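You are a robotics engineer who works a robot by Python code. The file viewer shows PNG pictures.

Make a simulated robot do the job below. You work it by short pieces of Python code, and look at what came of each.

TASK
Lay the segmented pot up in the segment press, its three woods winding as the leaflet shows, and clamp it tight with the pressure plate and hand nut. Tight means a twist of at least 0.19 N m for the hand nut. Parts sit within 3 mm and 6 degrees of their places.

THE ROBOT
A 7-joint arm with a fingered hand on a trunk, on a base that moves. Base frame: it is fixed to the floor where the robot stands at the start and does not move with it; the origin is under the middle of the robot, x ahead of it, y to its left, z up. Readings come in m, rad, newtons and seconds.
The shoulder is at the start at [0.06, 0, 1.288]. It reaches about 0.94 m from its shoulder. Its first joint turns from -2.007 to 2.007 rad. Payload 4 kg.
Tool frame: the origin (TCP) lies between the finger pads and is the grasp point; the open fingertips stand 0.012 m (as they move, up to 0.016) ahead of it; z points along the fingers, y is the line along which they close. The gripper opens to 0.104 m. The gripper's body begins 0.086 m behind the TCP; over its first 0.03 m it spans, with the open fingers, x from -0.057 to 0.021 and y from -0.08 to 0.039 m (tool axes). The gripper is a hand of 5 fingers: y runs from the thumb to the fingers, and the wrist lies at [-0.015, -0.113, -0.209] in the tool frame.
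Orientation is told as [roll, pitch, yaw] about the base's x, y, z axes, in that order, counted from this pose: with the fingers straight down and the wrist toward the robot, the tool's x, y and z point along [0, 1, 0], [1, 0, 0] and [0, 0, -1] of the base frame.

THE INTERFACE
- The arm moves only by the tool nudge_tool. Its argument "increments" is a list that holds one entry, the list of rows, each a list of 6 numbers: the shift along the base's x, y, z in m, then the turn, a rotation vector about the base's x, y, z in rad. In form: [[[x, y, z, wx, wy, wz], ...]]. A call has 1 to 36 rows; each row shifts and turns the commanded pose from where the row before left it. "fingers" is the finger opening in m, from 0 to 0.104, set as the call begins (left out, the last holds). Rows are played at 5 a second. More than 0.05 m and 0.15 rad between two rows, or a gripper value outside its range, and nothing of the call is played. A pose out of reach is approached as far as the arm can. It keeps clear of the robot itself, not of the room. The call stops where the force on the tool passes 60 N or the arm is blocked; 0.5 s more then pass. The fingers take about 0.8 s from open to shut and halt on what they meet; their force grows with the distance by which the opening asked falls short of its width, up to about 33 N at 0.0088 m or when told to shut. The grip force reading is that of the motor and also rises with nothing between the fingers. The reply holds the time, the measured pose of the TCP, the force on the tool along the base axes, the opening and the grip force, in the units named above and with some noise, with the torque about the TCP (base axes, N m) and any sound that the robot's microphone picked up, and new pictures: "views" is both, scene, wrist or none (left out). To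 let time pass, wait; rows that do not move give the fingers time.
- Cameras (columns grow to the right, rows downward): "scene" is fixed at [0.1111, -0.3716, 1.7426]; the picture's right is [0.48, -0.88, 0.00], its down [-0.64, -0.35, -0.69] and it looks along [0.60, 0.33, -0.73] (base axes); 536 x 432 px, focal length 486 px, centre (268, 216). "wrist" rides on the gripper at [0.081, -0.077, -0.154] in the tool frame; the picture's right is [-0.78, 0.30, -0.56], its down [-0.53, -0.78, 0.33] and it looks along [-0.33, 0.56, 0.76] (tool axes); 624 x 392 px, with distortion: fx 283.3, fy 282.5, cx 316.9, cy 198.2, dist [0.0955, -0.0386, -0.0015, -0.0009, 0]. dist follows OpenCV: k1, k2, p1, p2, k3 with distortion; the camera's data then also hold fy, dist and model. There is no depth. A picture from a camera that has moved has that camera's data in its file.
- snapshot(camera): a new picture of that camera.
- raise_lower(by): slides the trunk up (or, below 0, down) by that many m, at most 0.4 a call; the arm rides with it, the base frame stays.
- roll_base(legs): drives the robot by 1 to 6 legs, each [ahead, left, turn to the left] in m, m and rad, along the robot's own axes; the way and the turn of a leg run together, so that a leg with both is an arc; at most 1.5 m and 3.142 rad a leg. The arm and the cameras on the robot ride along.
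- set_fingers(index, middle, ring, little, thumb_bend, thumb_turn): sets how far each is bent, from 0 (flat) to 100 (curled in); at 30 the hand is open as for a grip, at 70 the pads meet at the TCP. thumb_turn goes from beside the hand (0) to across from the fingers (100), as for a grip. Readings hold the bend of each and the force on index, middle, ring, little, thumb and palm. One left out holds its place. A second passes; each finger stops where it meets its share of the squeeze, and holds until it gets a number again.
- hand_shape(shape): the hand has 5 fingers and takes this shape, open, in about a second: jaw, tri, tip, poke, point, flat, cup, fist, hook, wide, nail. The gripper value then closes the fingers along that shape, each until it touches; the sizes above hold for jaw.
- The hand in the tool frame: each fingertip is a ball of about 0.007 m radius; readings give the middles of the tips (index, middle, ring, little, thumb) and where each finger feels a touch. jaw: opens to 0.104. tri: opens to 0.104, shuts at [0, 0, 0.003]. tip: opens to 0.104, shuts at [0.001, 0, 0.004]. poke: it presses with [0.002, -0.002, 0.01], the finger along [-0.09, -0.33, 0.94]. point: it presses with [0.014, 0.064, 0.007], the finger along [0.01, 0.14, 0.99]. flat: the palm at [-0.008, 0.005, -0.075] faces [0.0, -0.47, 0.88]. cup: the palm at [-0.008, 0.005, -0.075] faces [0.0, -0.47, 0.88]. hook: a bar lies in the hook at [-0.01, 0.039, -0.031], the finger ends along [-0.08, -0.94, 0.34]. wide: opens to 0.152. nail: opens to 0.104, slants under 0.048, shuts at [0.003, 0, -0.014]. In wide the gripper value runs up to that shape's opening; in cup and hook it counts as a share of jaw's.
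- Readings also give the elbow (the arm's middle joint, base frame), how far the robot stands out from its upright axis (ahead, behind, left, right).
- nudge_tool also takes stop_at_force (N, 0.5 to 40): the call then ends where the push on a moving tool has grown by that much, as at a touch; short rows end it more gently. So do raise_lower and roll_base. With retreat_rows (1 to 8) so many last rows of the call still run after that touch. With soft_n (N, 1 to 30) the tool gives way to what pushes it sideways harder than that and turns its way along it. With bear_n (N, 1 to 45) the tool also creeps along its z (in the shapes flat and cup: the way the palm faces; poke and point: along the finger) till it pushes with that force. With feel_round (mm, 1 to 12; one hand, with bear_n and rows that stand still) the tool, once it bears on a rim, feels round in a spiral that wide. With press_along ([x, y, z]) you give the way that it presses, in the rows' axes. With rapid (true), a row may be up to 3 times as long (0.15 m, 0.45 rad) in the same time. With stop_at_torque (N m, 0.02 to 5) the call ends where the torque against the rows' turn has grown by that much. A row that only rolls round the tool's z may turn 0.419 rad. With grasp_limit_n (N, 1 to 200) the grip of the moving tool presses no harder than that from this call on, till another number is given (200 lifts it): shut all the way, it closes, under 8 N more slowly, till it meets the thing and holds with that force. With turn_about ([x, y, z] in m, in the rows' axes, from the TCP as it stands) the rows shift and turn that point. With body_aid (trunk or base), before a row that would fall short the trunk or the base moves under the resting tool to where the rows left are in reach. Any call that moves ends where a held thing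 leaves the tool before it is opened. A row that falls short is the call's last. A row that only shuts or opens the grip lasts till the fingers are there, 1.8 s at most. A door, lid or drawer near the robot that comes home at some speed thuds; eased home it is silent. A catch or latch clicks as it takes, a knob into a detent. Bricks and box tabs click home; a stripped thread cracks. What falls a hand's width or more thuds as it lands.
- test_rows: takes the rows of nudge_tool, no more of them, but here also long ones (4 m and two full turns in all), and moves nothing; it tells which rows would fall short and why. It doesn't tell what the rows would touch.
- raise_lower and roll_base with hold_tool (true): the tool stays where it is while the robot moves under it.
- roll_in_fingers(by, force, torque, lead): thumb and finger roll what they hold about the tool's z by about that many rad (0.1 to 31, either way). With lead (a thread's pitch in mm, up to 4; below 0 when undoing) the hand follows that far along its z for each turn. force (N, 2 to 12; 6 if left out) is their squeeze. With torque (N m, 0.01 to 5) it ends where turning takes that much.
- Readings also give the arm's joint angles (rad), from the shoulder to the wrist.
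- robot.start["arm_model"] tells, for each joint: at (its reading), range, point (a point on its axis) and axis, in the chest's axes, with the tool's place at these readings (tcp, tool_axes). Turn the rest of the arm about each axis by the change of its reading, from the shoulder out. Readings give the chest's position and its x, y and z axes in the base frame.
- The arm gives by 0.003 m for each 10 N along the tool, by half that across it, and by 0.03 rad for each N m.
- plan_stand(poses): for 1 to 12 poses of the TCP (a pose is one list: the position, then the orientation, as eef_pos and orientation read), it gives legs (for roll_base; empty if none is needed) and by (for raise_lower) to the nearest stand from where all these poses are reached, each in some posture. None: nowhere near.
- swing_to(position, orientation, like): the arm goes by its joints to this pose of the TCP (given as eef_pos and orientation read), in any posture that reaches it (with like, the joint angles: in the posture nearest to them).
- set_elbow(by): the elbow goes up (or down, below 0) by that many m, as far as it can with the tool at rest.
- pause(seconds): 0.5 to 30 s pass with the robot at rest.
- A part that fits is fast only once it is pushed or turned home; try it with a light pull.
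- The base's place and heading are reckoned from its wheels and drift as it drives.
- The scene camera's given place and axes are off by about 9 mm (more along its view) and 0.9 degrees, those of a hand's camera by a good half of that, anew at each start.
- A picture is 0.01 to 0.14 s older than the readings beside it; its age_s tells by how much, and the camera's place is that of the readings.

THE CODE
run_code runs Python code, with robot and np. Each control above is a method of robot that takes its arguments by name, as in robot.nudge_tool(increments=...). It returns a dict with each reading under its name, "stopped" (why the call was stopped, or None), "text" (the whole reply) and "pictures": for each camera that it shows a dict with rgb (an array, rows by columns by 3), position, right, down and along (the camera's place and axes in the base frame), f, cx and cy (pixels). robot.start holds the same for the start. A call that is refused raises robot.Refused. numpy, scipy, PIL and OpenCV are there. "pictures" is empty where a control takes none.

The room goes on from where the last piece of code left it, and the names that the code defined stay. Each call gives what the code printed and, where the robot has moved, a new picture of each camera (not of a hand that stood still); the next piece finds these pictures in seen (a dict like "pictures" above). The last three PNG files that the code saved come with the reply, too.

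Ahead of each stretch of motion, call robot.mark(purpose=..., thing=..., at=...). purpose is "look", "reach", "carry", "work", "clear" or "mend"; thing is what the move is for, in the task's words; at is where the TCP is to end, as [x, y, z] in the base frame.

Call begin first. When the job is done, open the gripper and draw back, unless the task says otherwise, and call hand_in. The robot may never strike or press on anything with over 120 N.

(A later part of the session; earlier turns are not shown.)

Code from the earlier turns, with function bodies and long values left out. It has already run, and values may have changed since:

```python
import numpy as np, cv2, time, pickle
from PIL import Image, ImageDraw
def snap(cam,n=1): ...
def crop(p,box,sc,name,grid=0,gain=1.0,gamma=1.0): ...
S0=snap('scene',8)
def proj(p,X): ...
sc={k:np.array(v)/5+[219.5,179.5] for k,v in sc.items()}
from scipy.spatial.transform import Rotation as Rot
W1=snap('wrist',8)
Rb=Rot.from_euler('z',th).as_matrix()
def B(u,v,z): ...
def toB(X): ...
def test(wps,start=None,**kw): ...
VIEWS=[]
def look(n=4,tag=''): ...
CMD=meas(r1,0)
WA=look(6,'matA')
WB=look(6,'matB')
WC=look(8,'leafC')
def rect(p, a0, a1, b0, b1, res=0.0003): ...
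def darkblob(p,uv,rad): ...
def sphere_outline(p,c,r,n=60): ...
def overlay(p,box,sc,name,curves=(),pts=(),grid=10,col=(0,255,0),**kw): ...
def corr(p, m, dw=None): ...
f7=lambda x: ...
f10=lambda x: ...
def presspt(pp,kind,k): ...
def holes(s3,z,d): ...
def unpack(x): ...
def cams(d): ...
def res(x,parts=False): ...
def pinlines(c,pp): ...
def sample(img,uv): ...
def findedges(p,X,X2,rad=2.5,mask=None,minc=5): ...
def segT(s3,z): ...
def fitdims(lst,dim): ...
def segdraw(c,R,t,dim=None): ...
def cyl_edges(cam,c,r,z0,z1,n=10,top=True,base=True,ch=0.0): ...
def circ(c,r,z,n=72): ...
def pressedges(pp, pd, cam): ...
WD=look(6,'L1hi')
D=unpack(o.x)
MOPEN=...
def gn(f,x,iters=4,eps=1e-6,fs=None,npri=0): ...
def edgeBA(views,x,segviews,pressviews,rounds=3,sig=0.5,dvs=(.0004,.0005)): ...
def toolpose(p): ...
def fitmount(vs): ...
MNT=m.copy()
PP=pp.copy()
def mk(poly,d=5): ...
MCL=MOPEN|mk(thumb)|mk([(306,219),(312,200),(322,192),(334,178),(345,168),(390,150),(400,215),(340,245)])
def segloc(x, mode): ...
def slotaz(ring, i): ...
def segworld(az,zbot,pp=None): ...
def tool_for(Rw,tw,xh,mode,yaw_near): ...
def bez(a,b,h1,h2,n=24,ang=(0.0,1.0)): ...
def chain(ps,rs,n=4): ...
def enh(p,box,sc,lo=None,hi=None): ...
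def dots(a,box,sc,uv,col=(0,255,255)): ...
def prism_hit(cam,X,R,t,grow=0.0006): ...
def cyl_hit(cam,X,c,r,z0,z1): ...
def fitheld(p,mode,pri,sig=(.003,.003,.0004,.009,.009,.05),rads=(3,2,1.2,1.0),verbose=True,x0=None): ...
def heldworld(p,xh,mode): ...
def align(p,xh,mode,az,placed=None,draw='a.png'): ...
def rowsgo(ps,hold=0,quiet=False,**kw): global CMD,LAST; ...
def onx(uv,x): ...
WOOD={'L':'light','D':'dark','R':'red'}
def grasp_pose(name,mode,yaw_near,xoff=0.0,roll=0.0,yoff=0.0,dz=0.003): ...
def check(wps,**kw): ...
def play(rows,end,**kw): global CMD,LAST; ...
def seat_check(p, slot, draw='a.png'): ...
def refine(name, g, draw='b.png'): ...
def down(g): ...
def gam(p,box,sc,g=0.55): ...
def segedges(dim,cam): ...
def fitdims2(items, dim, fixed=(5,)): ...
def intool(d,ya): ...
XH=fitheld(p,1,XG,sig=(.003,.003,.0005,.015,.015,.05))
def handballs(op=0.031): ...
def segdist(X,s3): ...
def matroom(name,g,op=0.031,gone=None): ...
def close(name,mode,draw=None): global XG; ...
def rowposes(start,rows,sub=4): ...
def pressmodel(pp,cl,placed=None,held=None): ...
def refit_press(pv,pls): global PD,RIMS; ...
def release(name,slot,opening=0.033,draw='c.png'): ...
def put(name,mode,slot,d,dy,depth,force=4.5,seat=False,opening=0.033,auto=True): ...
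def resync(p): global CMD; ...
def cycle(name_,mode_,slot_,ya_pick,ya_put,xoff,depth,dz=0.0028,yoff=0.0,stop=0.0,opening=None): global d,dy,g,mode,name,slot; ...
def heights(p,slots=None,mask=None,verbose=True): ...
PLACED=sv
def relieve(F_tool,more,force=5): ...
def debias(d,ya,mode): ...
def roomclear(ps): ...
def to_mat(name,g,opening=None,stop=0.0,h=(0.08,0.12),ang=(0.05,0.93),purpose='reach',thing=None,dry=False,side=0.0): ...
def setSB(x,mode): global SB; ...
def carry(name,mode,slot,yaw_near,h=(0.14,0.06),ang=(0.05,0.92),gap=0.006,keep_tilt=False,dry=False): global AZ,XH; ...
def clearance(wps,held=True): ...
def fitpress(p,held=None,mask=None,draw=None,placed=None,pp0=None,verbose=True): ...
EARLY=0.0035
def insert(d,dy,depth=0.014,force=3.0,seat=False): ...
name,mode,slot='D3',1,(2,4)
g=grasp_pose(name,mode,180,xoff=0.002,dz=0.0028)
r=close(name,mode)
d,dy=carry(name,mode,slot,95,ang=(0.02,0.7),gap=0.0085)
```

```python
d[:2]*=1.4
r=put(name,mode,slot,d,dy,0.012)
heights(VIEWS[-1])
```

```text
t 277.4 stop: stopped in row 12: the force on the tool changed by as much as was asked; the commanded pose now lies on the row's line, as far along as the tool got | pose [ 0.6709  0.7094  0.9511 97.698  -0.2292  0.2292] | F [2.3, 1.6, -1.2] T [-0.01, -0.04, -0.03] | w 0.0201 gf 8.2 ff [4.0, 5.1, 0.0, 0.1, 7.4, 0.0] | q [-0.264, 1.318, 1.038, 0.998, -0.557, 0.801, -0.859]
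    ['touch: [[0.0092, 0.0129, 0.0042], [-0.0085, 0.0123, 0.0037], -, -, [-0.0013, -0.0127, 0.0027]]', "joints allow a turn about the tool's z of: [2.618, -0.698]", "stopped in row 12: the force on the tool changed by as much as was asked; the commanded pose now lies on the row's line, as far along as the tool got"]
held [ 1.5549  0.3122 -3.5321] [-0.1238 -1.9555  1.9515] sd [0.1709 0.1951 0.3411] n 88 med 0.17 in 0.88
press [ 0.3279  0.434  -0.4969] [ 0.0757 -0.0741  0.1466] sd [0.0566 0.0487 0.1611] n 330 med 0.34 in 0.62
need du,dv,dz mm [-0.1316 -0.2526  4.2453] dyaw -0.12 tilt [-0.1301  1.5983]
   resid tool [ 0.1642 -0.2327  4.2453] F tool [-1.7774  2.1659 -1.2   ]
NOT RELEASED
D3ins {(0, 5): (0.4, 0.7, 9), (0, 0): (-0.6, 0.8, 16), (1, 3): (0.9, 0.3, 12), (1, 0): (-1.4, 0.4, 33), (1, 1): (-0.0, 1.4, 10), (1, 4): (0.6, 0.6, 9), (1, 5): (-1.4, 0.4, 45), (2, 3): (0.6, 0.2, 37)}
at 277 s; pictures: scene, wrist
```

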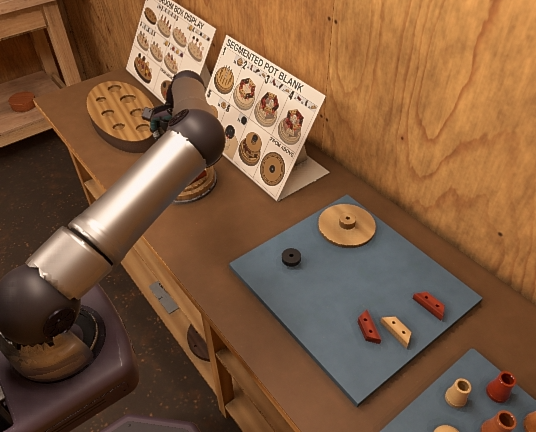

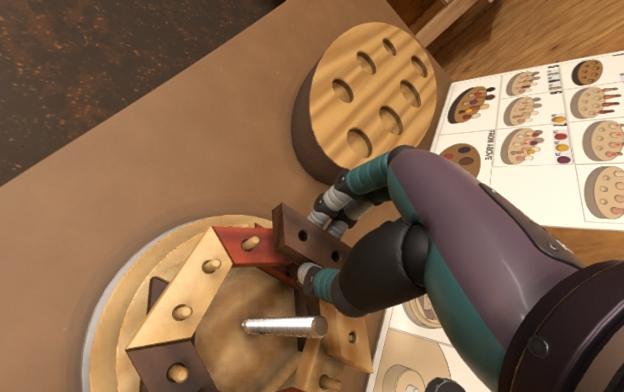

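```python
r=relieve((-1.8,2.2),0.008,force=6)
heights(VIEWS[-1])
```

```text
t 278.8 stop: None | pose [ 0.6723  0.7099  0.9433 97.698  -0.2292  0.2292] | F [1.8, 0.6, 0.6] T [-0.01, -0.01, -0.03] | w 0.0201 gf 8.2 ff [3.6, 5.1, 0.0, 0.0, 7.9, 0.0] | q [-0.267, 1.33, 1.033, 0.995, -0.559, 0.791, -0.864]
    ['mean force: [2.01, 0.2, 0.76]', 'touch: [[0.009, 0.0132, 0.0041], [-0.0092, 0.0118, 0.0035], -, -, [-0.001, -0.0121, 0.003]]', "joints allow a turn about the tool's z of: [2.618, -0.698]"]
held [ 1.106   0.2042 -3.8768] [ 0.1637 -0.8459  1.478 ] sd [0.1637 0.1903 0.3264] n 89 med 0.20 in 0.89
press [ 0.5415 -1.4192  1.2249] [ 0.0467 -0.0625  0.1408] sd [0.0556 0.0502 0.1626] n 314 med 0.39 in 0.59
need du,dv,dz mm [-0.2728 -0.4762 11.1847] dyaw -0.46 tilt [0.3447 0.5871]
   resid tool [ 0.3341 -0.4353 11.1847] F tool [-1.8796  0.7398  0.76  ]
t 280.4 stop: None | pose [ 0.6702  0.7123  0.9455 97.698  -0.2292  0.2292] | F [-0.3, 0.0, -0.3] T [-0.03, 0.03, -0.01] | w 0.0329 gf 0.1 ff [0.1, 0.1, 0.0, 0.0, 0.0, 0.1] | q [-0.274, 1.332, 1.033, 0.988, -0.559, 0.794, -0.862]
    ["joints allow a turn about the tool's z of: [2.618, -0.698]"]
D3rel {(0, 5): (-0.5, 0.6, 9), (0, 0): (-1.1, 0.8, 16), (1, 3): (0.7, 0.3, 11), (1, 0): (-1.2, 0.4, 33), (1, 5): (-1.7, 0.5, 32), (2, 3): (0.5, 0.2, 41), (2, 4): (0.2, 0.3, 56)}
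at 280 s; pictures: scene, wrist, c.png
```

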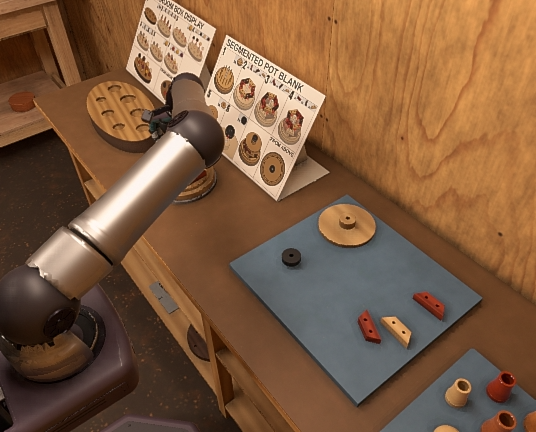

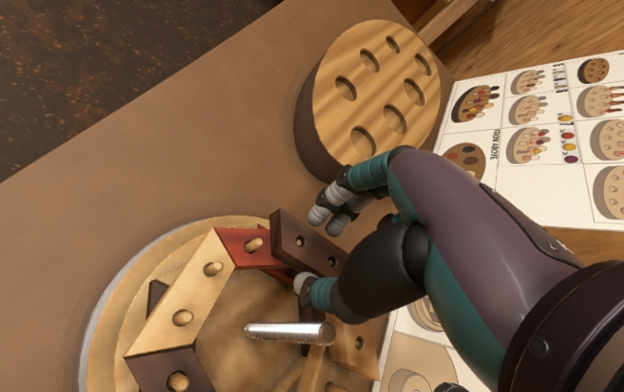

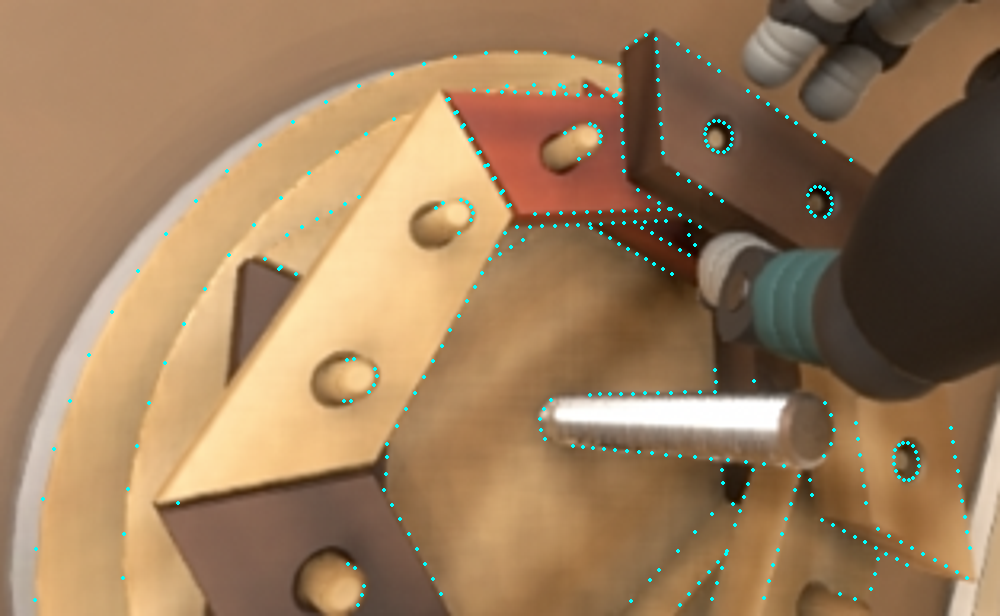

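```python
def debias(d,ya,mode):
    a=np.radians(ya);ex=np.array([-np.sin(a),np.cos(a),0]);ey=np.array([np.cos(a),np.sin(a),0])
    e=d-ex*0.00055+ey*0.0005;e[:2]*=0.85;return e
name,mode,slot='L5',-1,(2,0)
g=grasp_pose(name,mode,0,xoff=0.005,dz=0.0028);print(g,matroom(name,g,0.033))
r=to_mat(name,g);assert not r['stopped']
r=close(name,mode)
d,dy=carry(name,mode,slot,35,gap=0.0085)
assert np.hypot(*d[:2])<0.003 and 0.005<-d[2]<0.012 and abs(dy)<4 and np.abs(XH[3:5]).max()<0.04
r=put(name,mode,slot,d,dy,0.0135)
heights(VIEWS[-1])
```

```text
[ 0.7786 -0.046   0.8829  0.4388  0.      0.    ] {}
t 286.5 stop: None | pose [ 0.7756 -0.0457  0.8833  0.639  -0.      0.    ] | F [-0.3, 0.0, -0.3] T [-0.02, 0.01, 0.02] | w 0.0328 gf 0.0 ff [0.0, 0.0, 0.0, 0.0, 0.0, 0.1] | q [0.918, 1.094, 0.569, 1.45, -0.351, 0.18, -0.454]
    ["joints allow a turn about the tool's z of: [2.793, -1.745]"]
t 288.3 stop: None | pose [ 0.7757 -0.0457  0.8835  0.639  -0.      0.    ] | F [-0.6, 0.5, -0.2] T [-0.04, -0.02, -0.02] | w 0.022 gf 8.4 ff [3.6, 3.2, 0.0, 0.0, 6.8, 0.1] | q [0.918, 1.094, 0.571, 1.45, -0.349, 0.182, -0.454]
    ['mean force: [0.0, 0.04, 0.34]', 'touch: [[0.0091, 0.0127, 0.0035], [-0.0082, 0.0126, 0.0029], -, -, [-0.0004, -0.0115, 0.0027]]', "joints allow a turn about the tool's z of: [2.793, -1.745]"]
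expected [ 4.8139  1.4635 -0.9946] [0.     0.     0.2002]
held [ 5.5937  0.9501 -2.9579] [1.2175 0.0081 0.6781] sd [0.1811 0.2214 0.4003] n 90 med 0.10 in 0.97
t 293.4 stop: None | pose [ 0.6349  0.6224  0.9654 36.3916 -0.      0.0573] | F [-0.8, -0.4, 0.0] T [-0.04, -0.02, 0.04] | w 0.022 gf 8.2 ff [3.4, 3.1, 0.0, 0.0, 6.6, 0.0] | q [-0.88, 0.723, -0.115, 1.689, -0.253, 0.094, 0.415]
    ['touch: [[0.0093, 0.0131, 0.0045], [-0.0081, 0.0126, 0.0033], -, -, [-0.0003, -0.0126, 0.0027]]', "joints allow a turn about the tool's z of: [2.618, -2.793]"]
held [ 5.8763  0.8014 -3.2424] [ 1.2581 -0.6637  0.2402] sd [0.161  0.1926 0.3452] n 89 med 0.13 in 0.92
press [-0.8175 -1.6211  1.201 ] [ 0.0019 -0.0505  0.0843] sd [0.0984 0.07   0.2126] n 506 med 0.26 in 0.74
need du,dv,dz mm [ 0.5517  0.0055 -9.177 ] dyaw -0.44 tilt [ 1.1237 -0.822 ]
t 296.6 stop: None | pose [ 0.6359  0.623   0.9435 35.8759 -0.1146  0.1146] | F [-0.1, -0.5, 0.3] T [0.01, 0.0, 0.0] | w 0.0199 gf 7.6 ff [3.9, 2.9, 0.1, 0.0, 6.7, 0.0] | q [-0.901, 0.775, -0.145, 1.684, -0.243, 0.051, 0.431]
    ['mean force: [-0.48, -0.13, -0.29]', 'touch: [[0.0072, 0.0129, 0.0037], [-0.008, 0.0135, 0.0036], -, -, [0.0002, -0.0114, 0.0027]]', "joints allow a turn about the tool's z of: [2.618, -2.793]"]
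held [ 5.5844  0.3953 -2.8779] [-0.0154  0.0619  0.2753] sd [0.207  0.2275 0.4149] n 76 med 0.15 in 0.91
press [ 1.0411 -1.5997  1.7723] [ 0.001  -0.094   0.1033] sd [0.0916 0.0671 0.1805] n 488 med 0.28 in 0.75
need du,dv,dz mm [-0.6125  0.3637 13.815 ] dyaw 0.03 tilt [-0.1239 -0.218 ]
   resid tool [ 0.6539 -0.2826 13.815 ] F tool [-0.0237 -0.4967 -0.29  ]
t 298.2 stop: None | pose [ 0.6352  0.6197  0.9431 35.8759 -0.1146  0.1146] | F [0.6, 0.0, -0.2] T [0.01, 0.01, 0.01] | w 0.0329 gf 0.1 ff [0.0, 0.0, 0.0, 0.0, 0.1, 0.0] | q [-0.899, 0.773, -0.145, 1.688, -0.243, 0.047, 0.431]
    ["joints allow a turn about the tool's z of: [2.618, -2.793]"]
L5rel {(0, 5): (-1.4, 0.4, 13), (0, 0): (-0.2, 0.4, 14), (1, 0): (-0.6, 0.3, 35), (1, 5): (-1.0, 0.4, 21), (2, 3): (0.3, 0.2, 76), (2, 4): (0.2, 0.2, 89), (2, 0): (-0.1, 0.3, 57)}
at 298 s; pictures: scene, wrist, a.png, c.png
```

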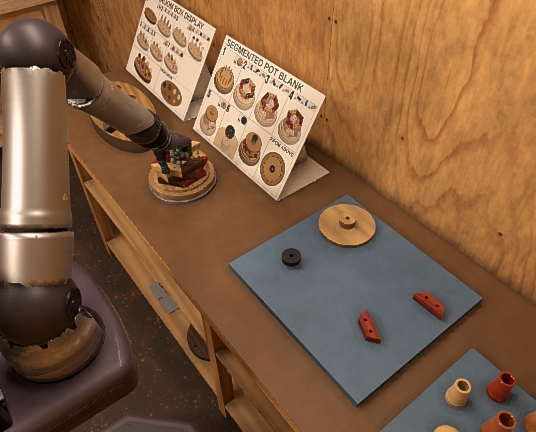

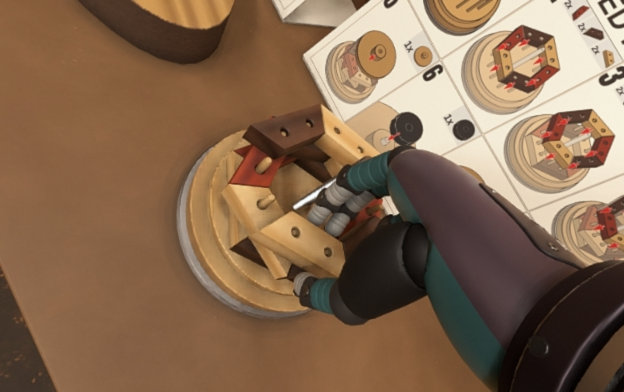

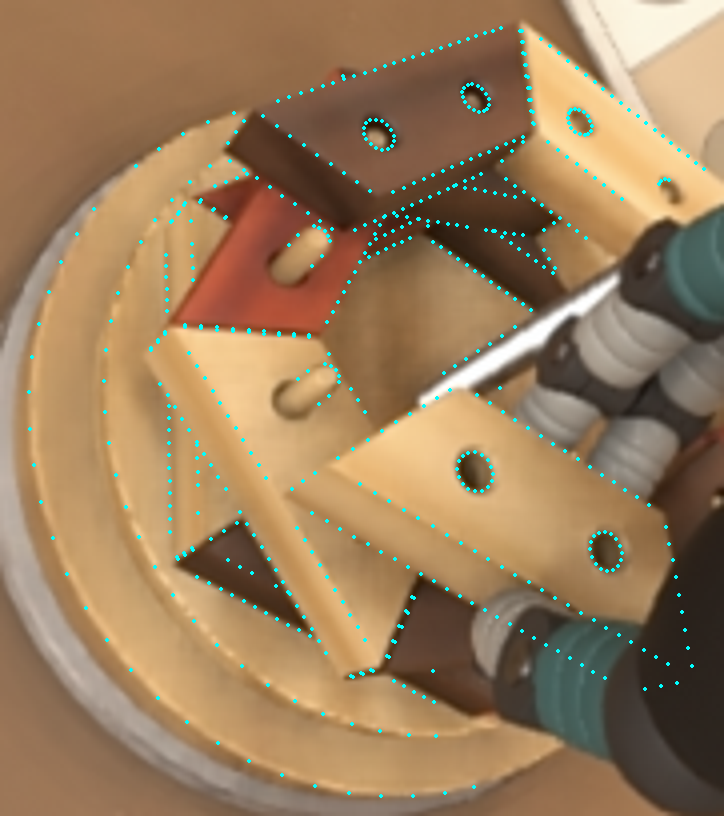

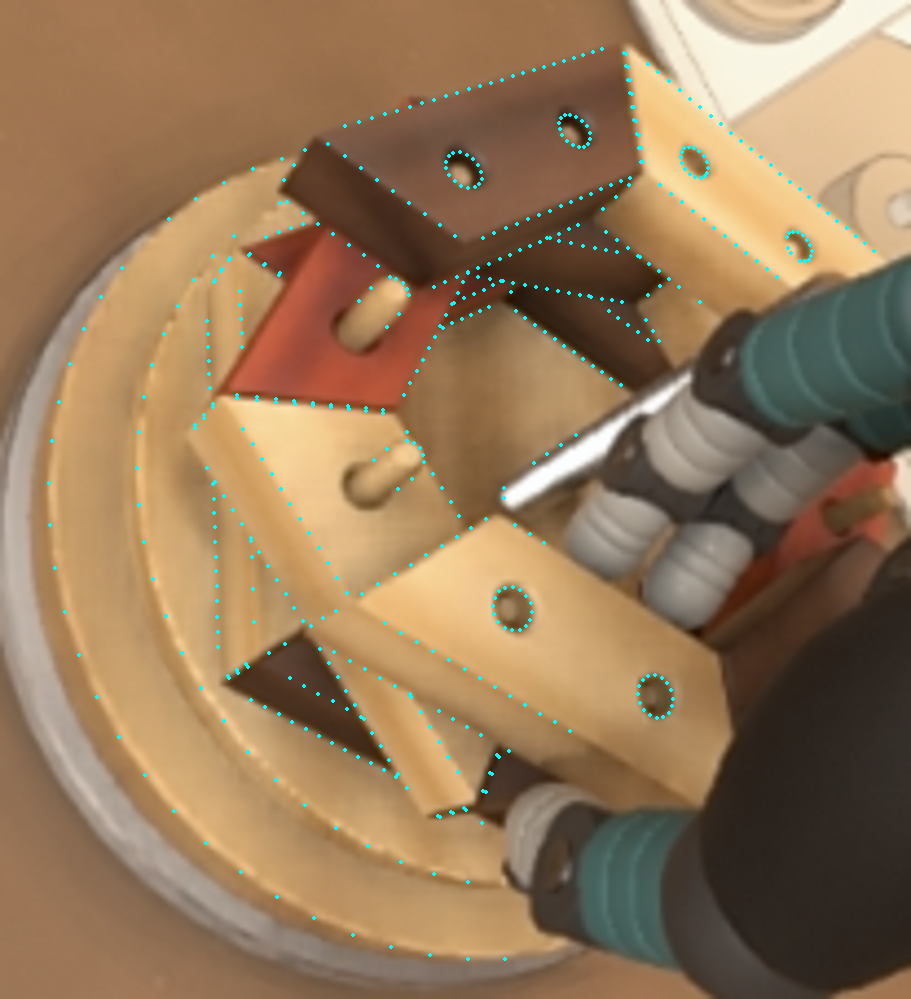

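```python
Sn=snap('scene',4);cS=corr(S0,np.zeros(6),D['s0'])
for k in('R4','R5'):
    for uv in sc[k]: print(k,darkblob(Sn,uv,1.6)[0]-darkblob(S0,uv,1.6)[0])
name,mode,slot='R4',-1,(2,5)
g=grasp_pose(name,mode,0,xoff=0.005,dz=0.0028)
r=to_mat(name,g);assert not r['stopped']
r=close(name,mode)
d,dy=carry(name,mode,slot,-25,gap=0.0085)
```

```text
R4 [ 1.4059 -0.5586]
R4 [ 1.6521 -0.917 ]
R5 [-0.0275  0.0507]
R5 [0.004  0.0244]
t 303.9 stop: None | pose [ 0.8705 -0.045   0.8838  0.5817 -0.      0.0573] | F [0.3, -0.7, 0.6] T [0.02, 0.02, -0.01] | w 0.0329 gf 0.0 ff [0.1, 0.0, 0.0, 0.0, 0.0, 0.0] | q [0.726, 1.241, 0.543, 1.056, -0.314, 0.37, -0.435]
    ["joints allow a turn about the tool's z of: [1.92, -0.873]"]
t 305.1 stop: None | pose [ 0.8708 -0.0452  0.884   0.5817 -0.      0.0573] | F [-0.2, 0.3, 0.5] T [-0.02, 0.02, -0.02] | w 0.0221 gf 7.9 ff [3.2, 3.8, 0.0, 0.0, 7.1, 0.1] | q [0.726, 1.241, 0.543, 1.054, -0.314, 0.37, -0.435]
    ['mean force: [0.05, 0.16, 0.03]', 'touch: [[0.0088, 0.0129, 0.0042], [-0.0087, 0.0137, 0.0041], -, -, [-0.0003, -0.012, 0.0031]]', "joints allow a turn about the tool's z of: [1.92, -0.873]"]
expected [ 4.8483  1.8816 -0.7398] [-0.     -0.0573  0.0281]
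held [ 3.0632  1.6037 -1.8011] [ 1.1483 -1.0022  0.2423] sd [0.1859 0.227  0.4037] n 87 med 0.09 in 0.97
t 310.9 stop: None | pose [  0.6234   0.6776   0.9665 -23.769   -0.1146   0.2865] | F [-0.1, 0.5, 0.0] T [0.02, 0.02, 0.01] | w 0.0217 gf 8.2 ff [3.4, 3.2, 0.1, 0.0, 6.8, 0.0] | q [-1.353, 1.021, -0.548, 1.225, -0.229, 0.901, 1.606]
    ['touch: [[0.009, 0.0118, 0.0033], [-0.008, 0.0126, 0.003], -, -, [0.0004, -0.0125, 0.0029]]', "joints allow a turn about the tool's z of: [1.047, -3.491]"]
held [ 3.2505  0.4341 -1.9576] [ 0.8535 -1.2583 -0.4555] sd [0.1868 0.2166 0.3814] n 80 med 0.12 in 0.78
press [-0.059  -0.7047  1.7546] [-0.0105  0.0167  0.0711] sd [0.0934 0.0829 0.2288] n 498 med 0.26 in 0.77
need du,dv,dz mm [ 2.196  -0.6899 -8.5173] dyaw -0.85 tilt [ 0.5458 -1.1827]
at 311 s; pictures: scene, wrist, a.png
```

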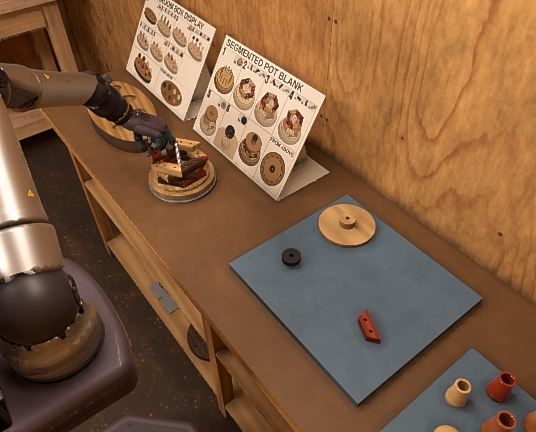

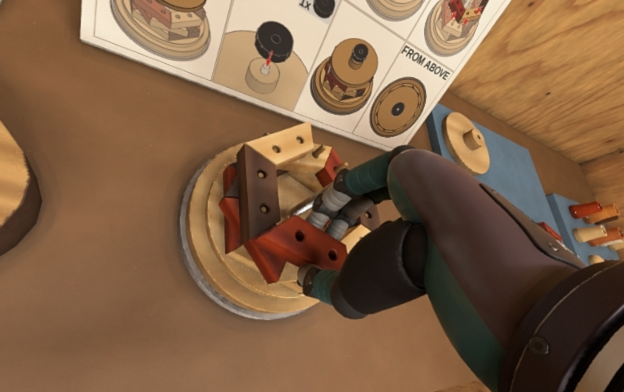

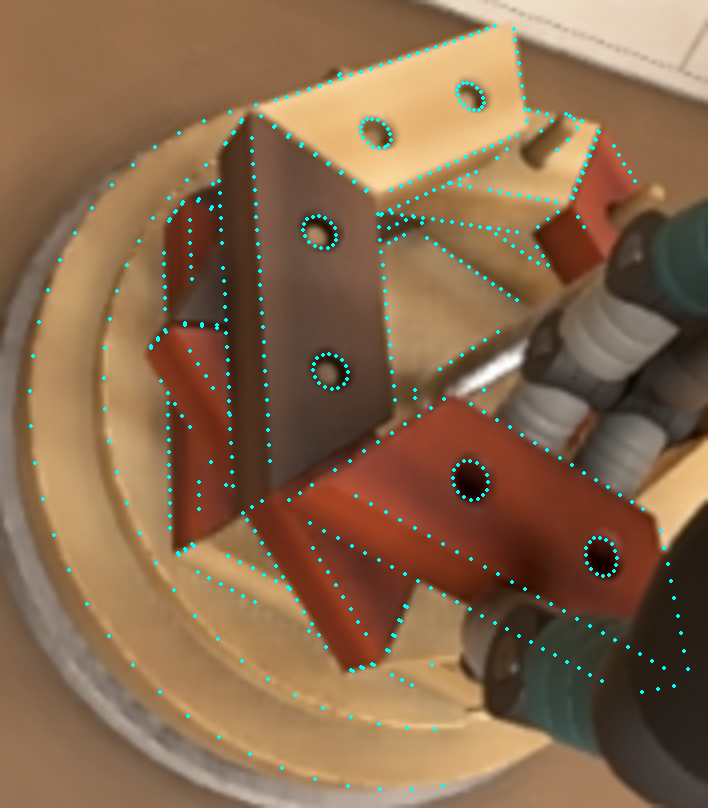

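```python
d[:2]*=0.92
def release(name,slot,opening=0.033,draw='c.png'):
    a=np.radians(CMD[3]);ex=np.array([-np.sin(a),np.cos(a),0,0,0,0]);ey=np.array([np.cos(a),np.sin(a),0,0,0,0])
    e=CMD+(ey*0.0018 if mode>0 else -ex*0.0028-ey*0.0012)
    robot.mark(purpose='clear',thing='%s segment, ring %d'%(WOOD[name[0]],slot[0]+1),at=[float(x) for x in B(*e[:3])])
    r=rowsgo([(CMD+e)/2,e],fingers=opening);p=look(5,name+'rel');PLACED.append(slot);seat_check(p,slot,draw);return r
r=put(name,mode,slot,d,dy,0.0135)
heights(VIEWS[-1])
```

```text
t 314.2 stop: None | pose [  0.6256   0.6773   0.9453 -25.0868  -0.1719   0.1719] | F [-0.2, -0.5, 0.5] T [0.0, 0.05, 0.03] | w 0.0217 gf 7.8 ff [3.5, 3.0, 0.0, 0.1, 6.5, 0.0] | q [-1.346, 1.07, -0.546, 1.208, -0.218, 0.89, 1.637]
    ['mean force: [-0.42, -0.43, -0.43]', 'touch: [[0.0093, 0.0126, 0.0032], [-0.0088, 0.0133, 0.0037], -, -, [-0.0005, -0.0126, 0.0027]]', "joints allow a turn about the tool's z of: [1.047, -3.491]"]
held [ 2.9102  0.9798 -2.0396] [ 0.6615 -1.0017 -0.0815] sd [0.2151 0.2474 0.441 ] n 85 med 0.13 in 0.88
press [-0.1262 -1.4314  1.5235] [-0.0002  0.0133  0.0673] sd [0.084  0.0726 0.1657] n 469 med 0.26 in 0.78
need du,dv,dz mm [-0.1034  0.7104 12.8924] dyaw 0.61 tilt [ 0.4209 -0.9119]
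   resid tool [ 0.6006 -0.3931 12.8924] F tool [-0.5995  0.0429 -0.43  ]
t 315.2 stop: None | pose [  0.6228   0.6734   0.945  -25.0868  -0.1719   0.2292] | F [-0.7, 0.8, -0.1] T [0.01, -0.01, 0.02] | w 0.0318 gf 0.1 ff [0.1, 0.1, 0.0, 0.1, 0.1, 0.0] | q [-1.351, 1.063, -0.548, 1.223, -0.22, 0.881, 1.639]
    ["joints allow a turn about the tool's z of: [1.222, -3.491]"]
R4rel {(0, 5): (0.7, 0.5, 15), (1, 3): (0.0, 0.2, 23), (1, 2): (0.4, 0.3, 16), (1, 5): (0.4, 0.4, 17), (2, 3): (0.2, 0.2, 88), (2, 4): (0.0, 0.2, 89), (2, 5): (0.2, 0.3, 45)}
at 315 s; pictures: scene, wrist, c.png
```

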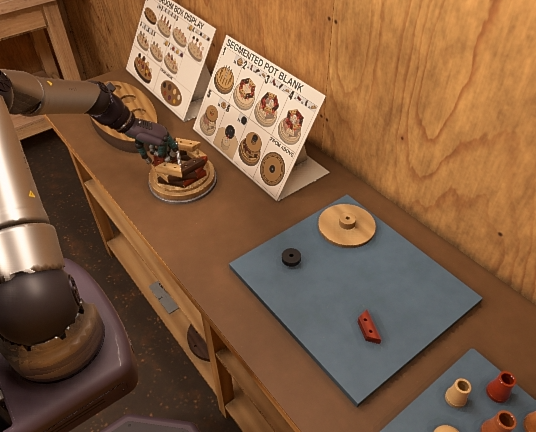

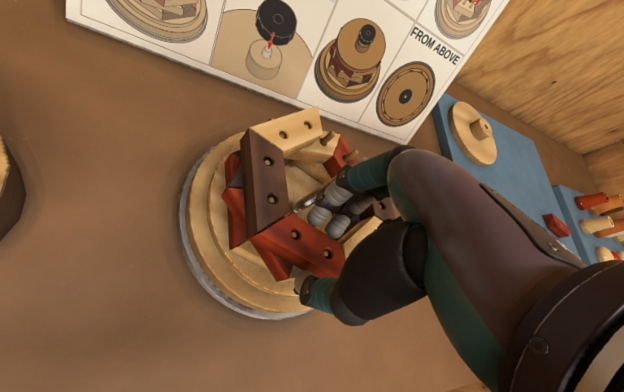

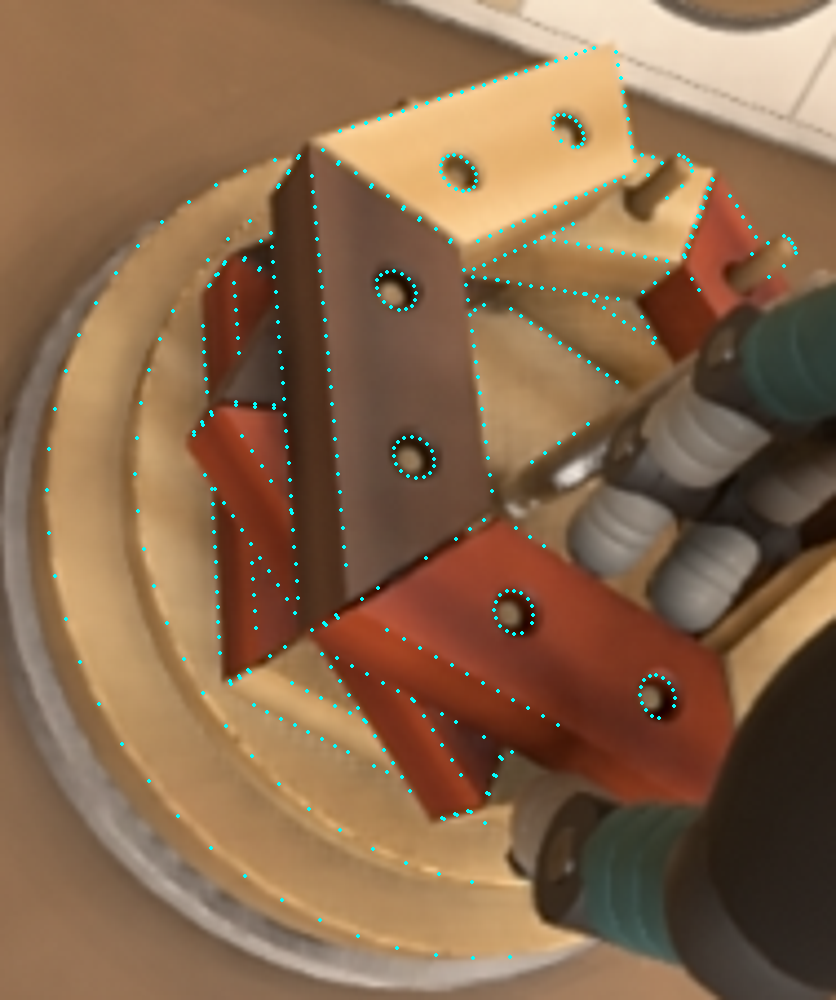

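```python
name,mode,slot='R5',1,(2,2)
g=grasp_pose(name,mode,-23,xoff=0.002,dz=0.003)
r=to_mat(name,g);assert not r['stopped']
r=close(name,mode)
d,dy=carry(name,mode,slot,-25,gap=0.0085)
```

```text
t 320.9 stop: None | pose [  0.7277   0.0008   0.8835 -23.5971   0.0573   0.2292] | F [0.2, -1.2, -0.5] T [0.0, 0.02, -0.03] | w 0.0325 gf 0.1 ff [0.0, 0.1, 0.1, 0.0, 0.0, 0.1] | q [0.274, 0.873, -0.185, 1.78, -0.623, -0.188, 0.71]
    ["joints allow a turn about the tool's z of: [3.142, -0.349]"]
t 322.6 stop: None | pose [  0.7275   0.0005   0.8834 -23.5971   0.0573   0.2292] | F [0.4, 0.0, -0.4] T [0.0, -0.02, -0.03] | w 0.022 gf 8.3 ff [3.7, 3.7, 0.1, 0.0, 7.5, 0.0] | q [0.274, 0.873, -0.185, 1.78, -0.623, -0.188, 0.71]
    ['mean force: [-0.09, 0.05, -0.1]', 'touch: [[0.0079, 0.0123, 0.0043], [-0.0088, 0.0115, 0.0038], -, -, [0.0006, -0.0129, 0.0028]]', "joints allow a turn about the tool's z of: [3.142, -0.349]"]
expected [ 1.5182  1.3141 -1.1372] [ 0.0576 -0.2291 -0.1411]
held [ 0.3634 -0.4678 -2.8071] [ 0.0561 -0.1869  1.2899] sd [0.1744 0.2191 0.3844] n 84 med 0.10 in 0.95
t 327.4 stop: None | pose [  0.7216   0.6377   0.9657 -23.3107   0.1146   0.0573] | F [0.5, -0.1, 0.3] T [0.05, -0.01, -0.01] | w 0.0205 gf 8.0 ff [2.9, 3.6, 0.0, 0.1, 6.6, 0.1] | q [-1.093, 1.056, -0.428, 1.105, -0.333, 0.862, 1.503]
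    ['touch: [[0.0087, 0.0126, 0.0036], [-0.0083, 0.0125, 0.0037], -, -, [-0.0001, -0.0134, 0.003]]', "joints allow a turn about the tool's z of: [0.873, -2.793]"]
held [ 0.6724 -0.7819 -2.9642] [-0.3545 -0.4349  0.0775] sd [0.1527 0.1863 0.3171] n 83 med 0.12 in 0.90
press [ 0.5311 -0.581   1.656 ] [-0.0754 -0.013   0.025 ] sd [0.0364 0.0612 0.1651] n 460 med 0.25 in 0.70
need du,dv,dz mm [ 1.667  -1.3908 -7.6989] dyaw -0.96 tilt [0.3147 0.2693]
at 327 s; pictures: scene, wrist, a.png
```

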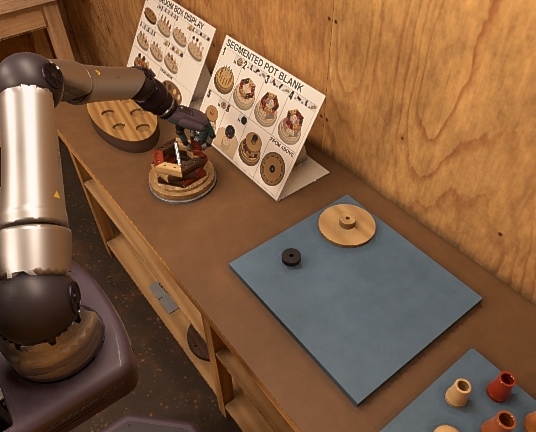

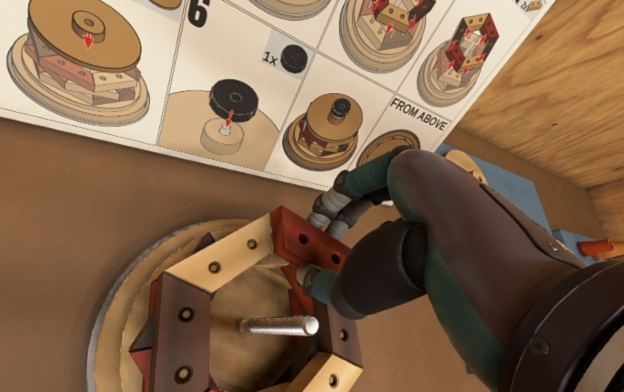

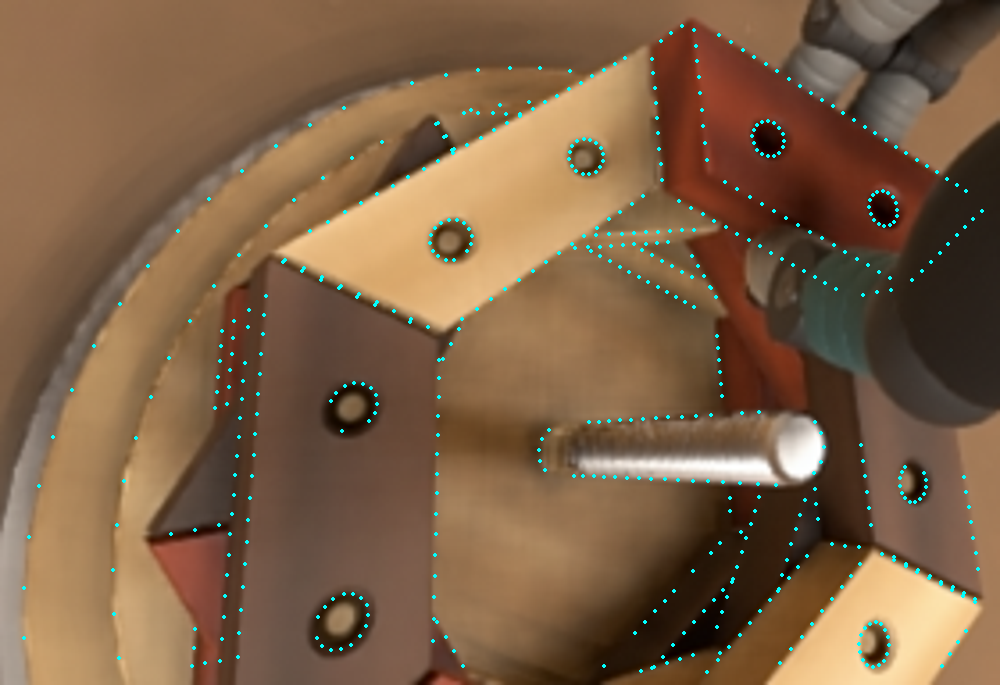

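```python
r=put(name,mode,slot,d,dy,0.012)
heights(VIEWS[-1])
```

```text
t 330.5 stop: None | pose [  0.7242   0.6358   0.9469 -23.8836  -0.       0.1146] | F [-0.4, 0.5, -0.4] T [0.04, -0.03, 0.02] | w 0.021 gf 7.8 ff [3.2, 3.8, 0.1, 0.0, 7.6, 0.0] | q [-1.087, 1.091, -0.429, 1.096, -0.328, 0.843, 1.52]
    ['mean force: [-1.15, 0.67, 0.64]', 'touch: [[0.0089, 0.0122, 0.0043], [-0.0086, 0.0114, 0.0042], -, -, [0.0002, -0.0126, 0.0026]]', "joints allow a turn about the tool's z of: [0.873, -2.793]"]
held [ 1.6169 -0.2378 -3.29  ] [ 0.5527 -1.667  -1.5553] sd [0.1851 0.2422 0.4163] n 81 med 0.22 in 0.74
press [-0.6042 -1.0594  1.4891] [-0.101  -0.0538  0.0132] sd [0.0362 0.0605 0.1629] n 397 med 0.34 in 0.66
need du,dv,dz mm [-1.0618 -0.0388  9.8345] dyaw -2.09 tilt [ 1.2424 -1.0949]
   resid tool [-0.467  -0.9544  9.8345] F tool [-0.3949 -1.271   0.64  ]
t 332.1 stop: None | pose [  0.7256   0.6334   0.945  -23.8836  -0.       0.1146] | F [-0.2, -0.2, 0.2] T [0.0, 0.0, -0.03] | w 0.0323 gf 0.0 ff [0.1, 0.0, 0.0, 0.0, 0.0, 0.0] | q [-1.084, 1.093, -0.429, 1.094, -0.328, 0.841, 1.517]
    ["joints allow a turn about the tool's z of: [0.873, -2.793]"]
R5rel {(1, 3): (1.1, 0.7, 13), (2, 1): (0.1, 0.2, 39), (2, 3): (-0.1, 0.2, 88), (2, 4): (0.3, 0.4, 39), (2, 0): (0.8, 0.3, 15), (2, 2): (0.2, 0.3, 59)}
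at 332 s; pictures: scene, wrist, c.png
```

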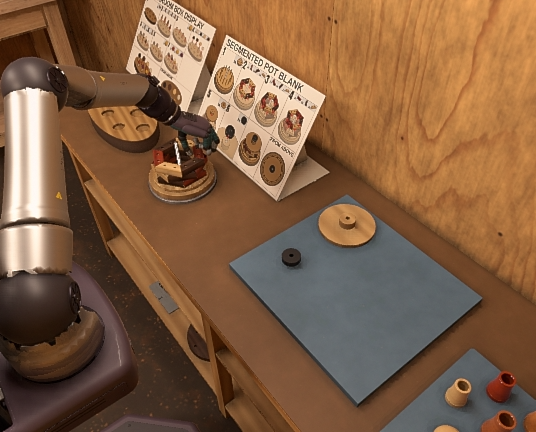

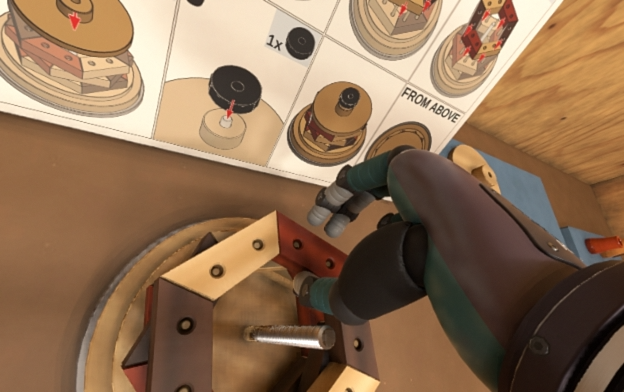

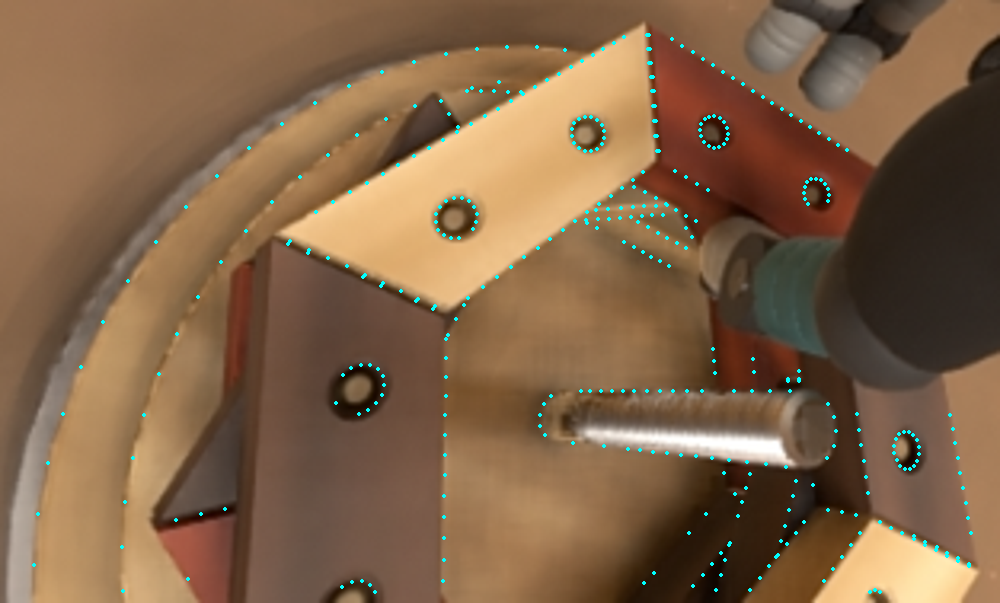

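```python
def ring_pts(cam,c,r,z,part='all',n=48):
    d=cam[:2]-c;a0=np.arctan2(d[1],d[0])
    t={'all':np.linspace(0,2*np.pi,n,endpoint=False),'near':a0+np.linspace(-1.25,1.25,n//2),'far':a0+np.pi+np.linspace(-1.25,1.25,n//2)}[part]
    return np.c_[c[0]+r*np.cos(t),c[1]+r*np.sin(t),z+0*t],np.c_[c[0]+r*np.cos(t+.02),c[1]+r*np.sin(t+.02),z+0*t]
def plate_edges(pd,cam):
    # origin: centre of hub top. pd: Rdisc, hub height, disc thickness, Rhub, Rhole, hole chamfer depth
    Rp,hh,tp,rh,ro,cd=pd;o=np.zeros(2)
    L=[ring_pts(cam,o,Rp,-hh,'all',72),ring_pts(cam,o,Rp,-hh-tp,'near',60),ring_pts(cam,o,rh,0,'all',36),ring_pts(cam,o,rh,-hh,'near',28),ring_pts(cam,o,ro,-cd,'all',20),cyl_edges(cam,o,rh,-hh,0,4,False,False)]
    P=np.vstack([l[0] for l in L]);Q=np.vstack([l[1] for l in L]);W=np.ones(len(P));W[:72]*=~cyl_hit(cam,P[:72],o,rh+.002,-hh,0)
    return P,Q,W
def nut_edges(pd,cam):
    Rn,hn,ro,cd=pd;o=np.zeros(2)
    L=[ring_pts(cam,o,Rn,0,'all',48),ring_pts(cam,o,Rn,-hn,'near',40),ring_pts(cam,o,ro,-cd,'all',20),cyl_edges(cam,o,Rn,-hn,0,4,False,False)]
    P=np.vstack([l[0] for l in L]);Q=np.vstack([l[1] for l in L]);return P,Q,np.ones(len(P))
def fitround(fn,pd,c3,views,fixed=()):
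    nd=len(pd);x=np.r_[pd,c3,np.zeros(3*len(views))];x0=x.copy()
    for it,rad in enumerate((4,3,2,1.5,1.2,1.0)):
        E=[]
        for j,p in enumerate(views):
            c=corr(p,MNT);t=x[nd:nd+3]+x[nd+3+3*j:nd+6+3*j];cl=toB(c['position'])-t;P,Q,W=fn(x[:nd],cl)
            uv,n,w=findedges(c,(P+t)@Rb.T,(Q+t)@Rb.T,rad,MOPEN|MCL,minc=2);E.append((c,cl,uv,n,w*W))
        def f(x):
            o=[((proj(c,(fn(x[:nd],cl)[0]+x[nd:nd+3]+x[nd+3+3*j:nd+6+3*j])@Rb.T)-uv)*n).sum(1)*w/.35 for j,(c,cl,uv,n,w) in enumerate(E)]
            return np.concatenate(o+[x[nd+3:]/.0007,(x[:nd]-x0[:nd])/np.array([1e-5 if i in fixed else .004 for i in range(nd)])])
        x,r_,cov=gn(f,x,1,fs=max(.8,.8*rad),npri=3*len(views)+nd)
    print(x[:nd+3]*1000,'med',np.median(np.abs(r_[r_!=0]))*.35);return x
def tile(fn,x,nd,views,name,sz=470):
    ims=[]
    for j,p in enumerate(views):
        c=corr(p,MNT);t=x[nd:nd+3]+x[nd+3+3*j:nd+6+3*j];P,Q,W=fn(x[:nd],toB(c['position'])-t);uv=proj(c,(P+t)@Rb.T)[W>0]
        m=(uv.min(0)+uv.max(0))/2;h=int((uv.max(0)-uv.min(0)).max()/2+8);box=(int(m[0])-h,int(m[1])-h,int(m[0])+h,int(m[1])+h)
        ims.append(np.array(overlay(p,box,sz/(2*h),'tmp.png',pts=uv,grid=0,gamma=.55 if fn is nut_edges else 1).resize((sz,sz))))
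    import os;os.remove('tmp.png');Image.fromarray(np.hstack(ims)).save(name)
V={v['tag']:v for v in VIEWS}
vs=[WA,WB,WC]
xp=fitround(plate_edges,[.07,.022,.01,.018,.0055,.0009],[.8985,.2387,.8986],vs,(5,));tile(plate_edges,xp,6,vs,'a.png')
vs=[WA,WB,W1,WD]
xn=fitround(nut_edges,[.022,.014,.005,.0005],[.7208,.238,.8887],vs,(3,));tile(nut_edges,xn,4,vs,'b.png',370)
crop(V['R5hover'],(180,60,380,180),7,'c.png',gamma=.6)
```

```text
[ 70.0755  19.5772  11.092   19.6985   4.7814   0.8986 899.2432 239.0323 897.8963] med 0.14315673782166385
[ 22.1263  13.6009   5.0061   0.498  720.7016 238.1677 888.9843] med 0.1451367898297483
at 332 s; pictures: a.png, b.png, c.png
```

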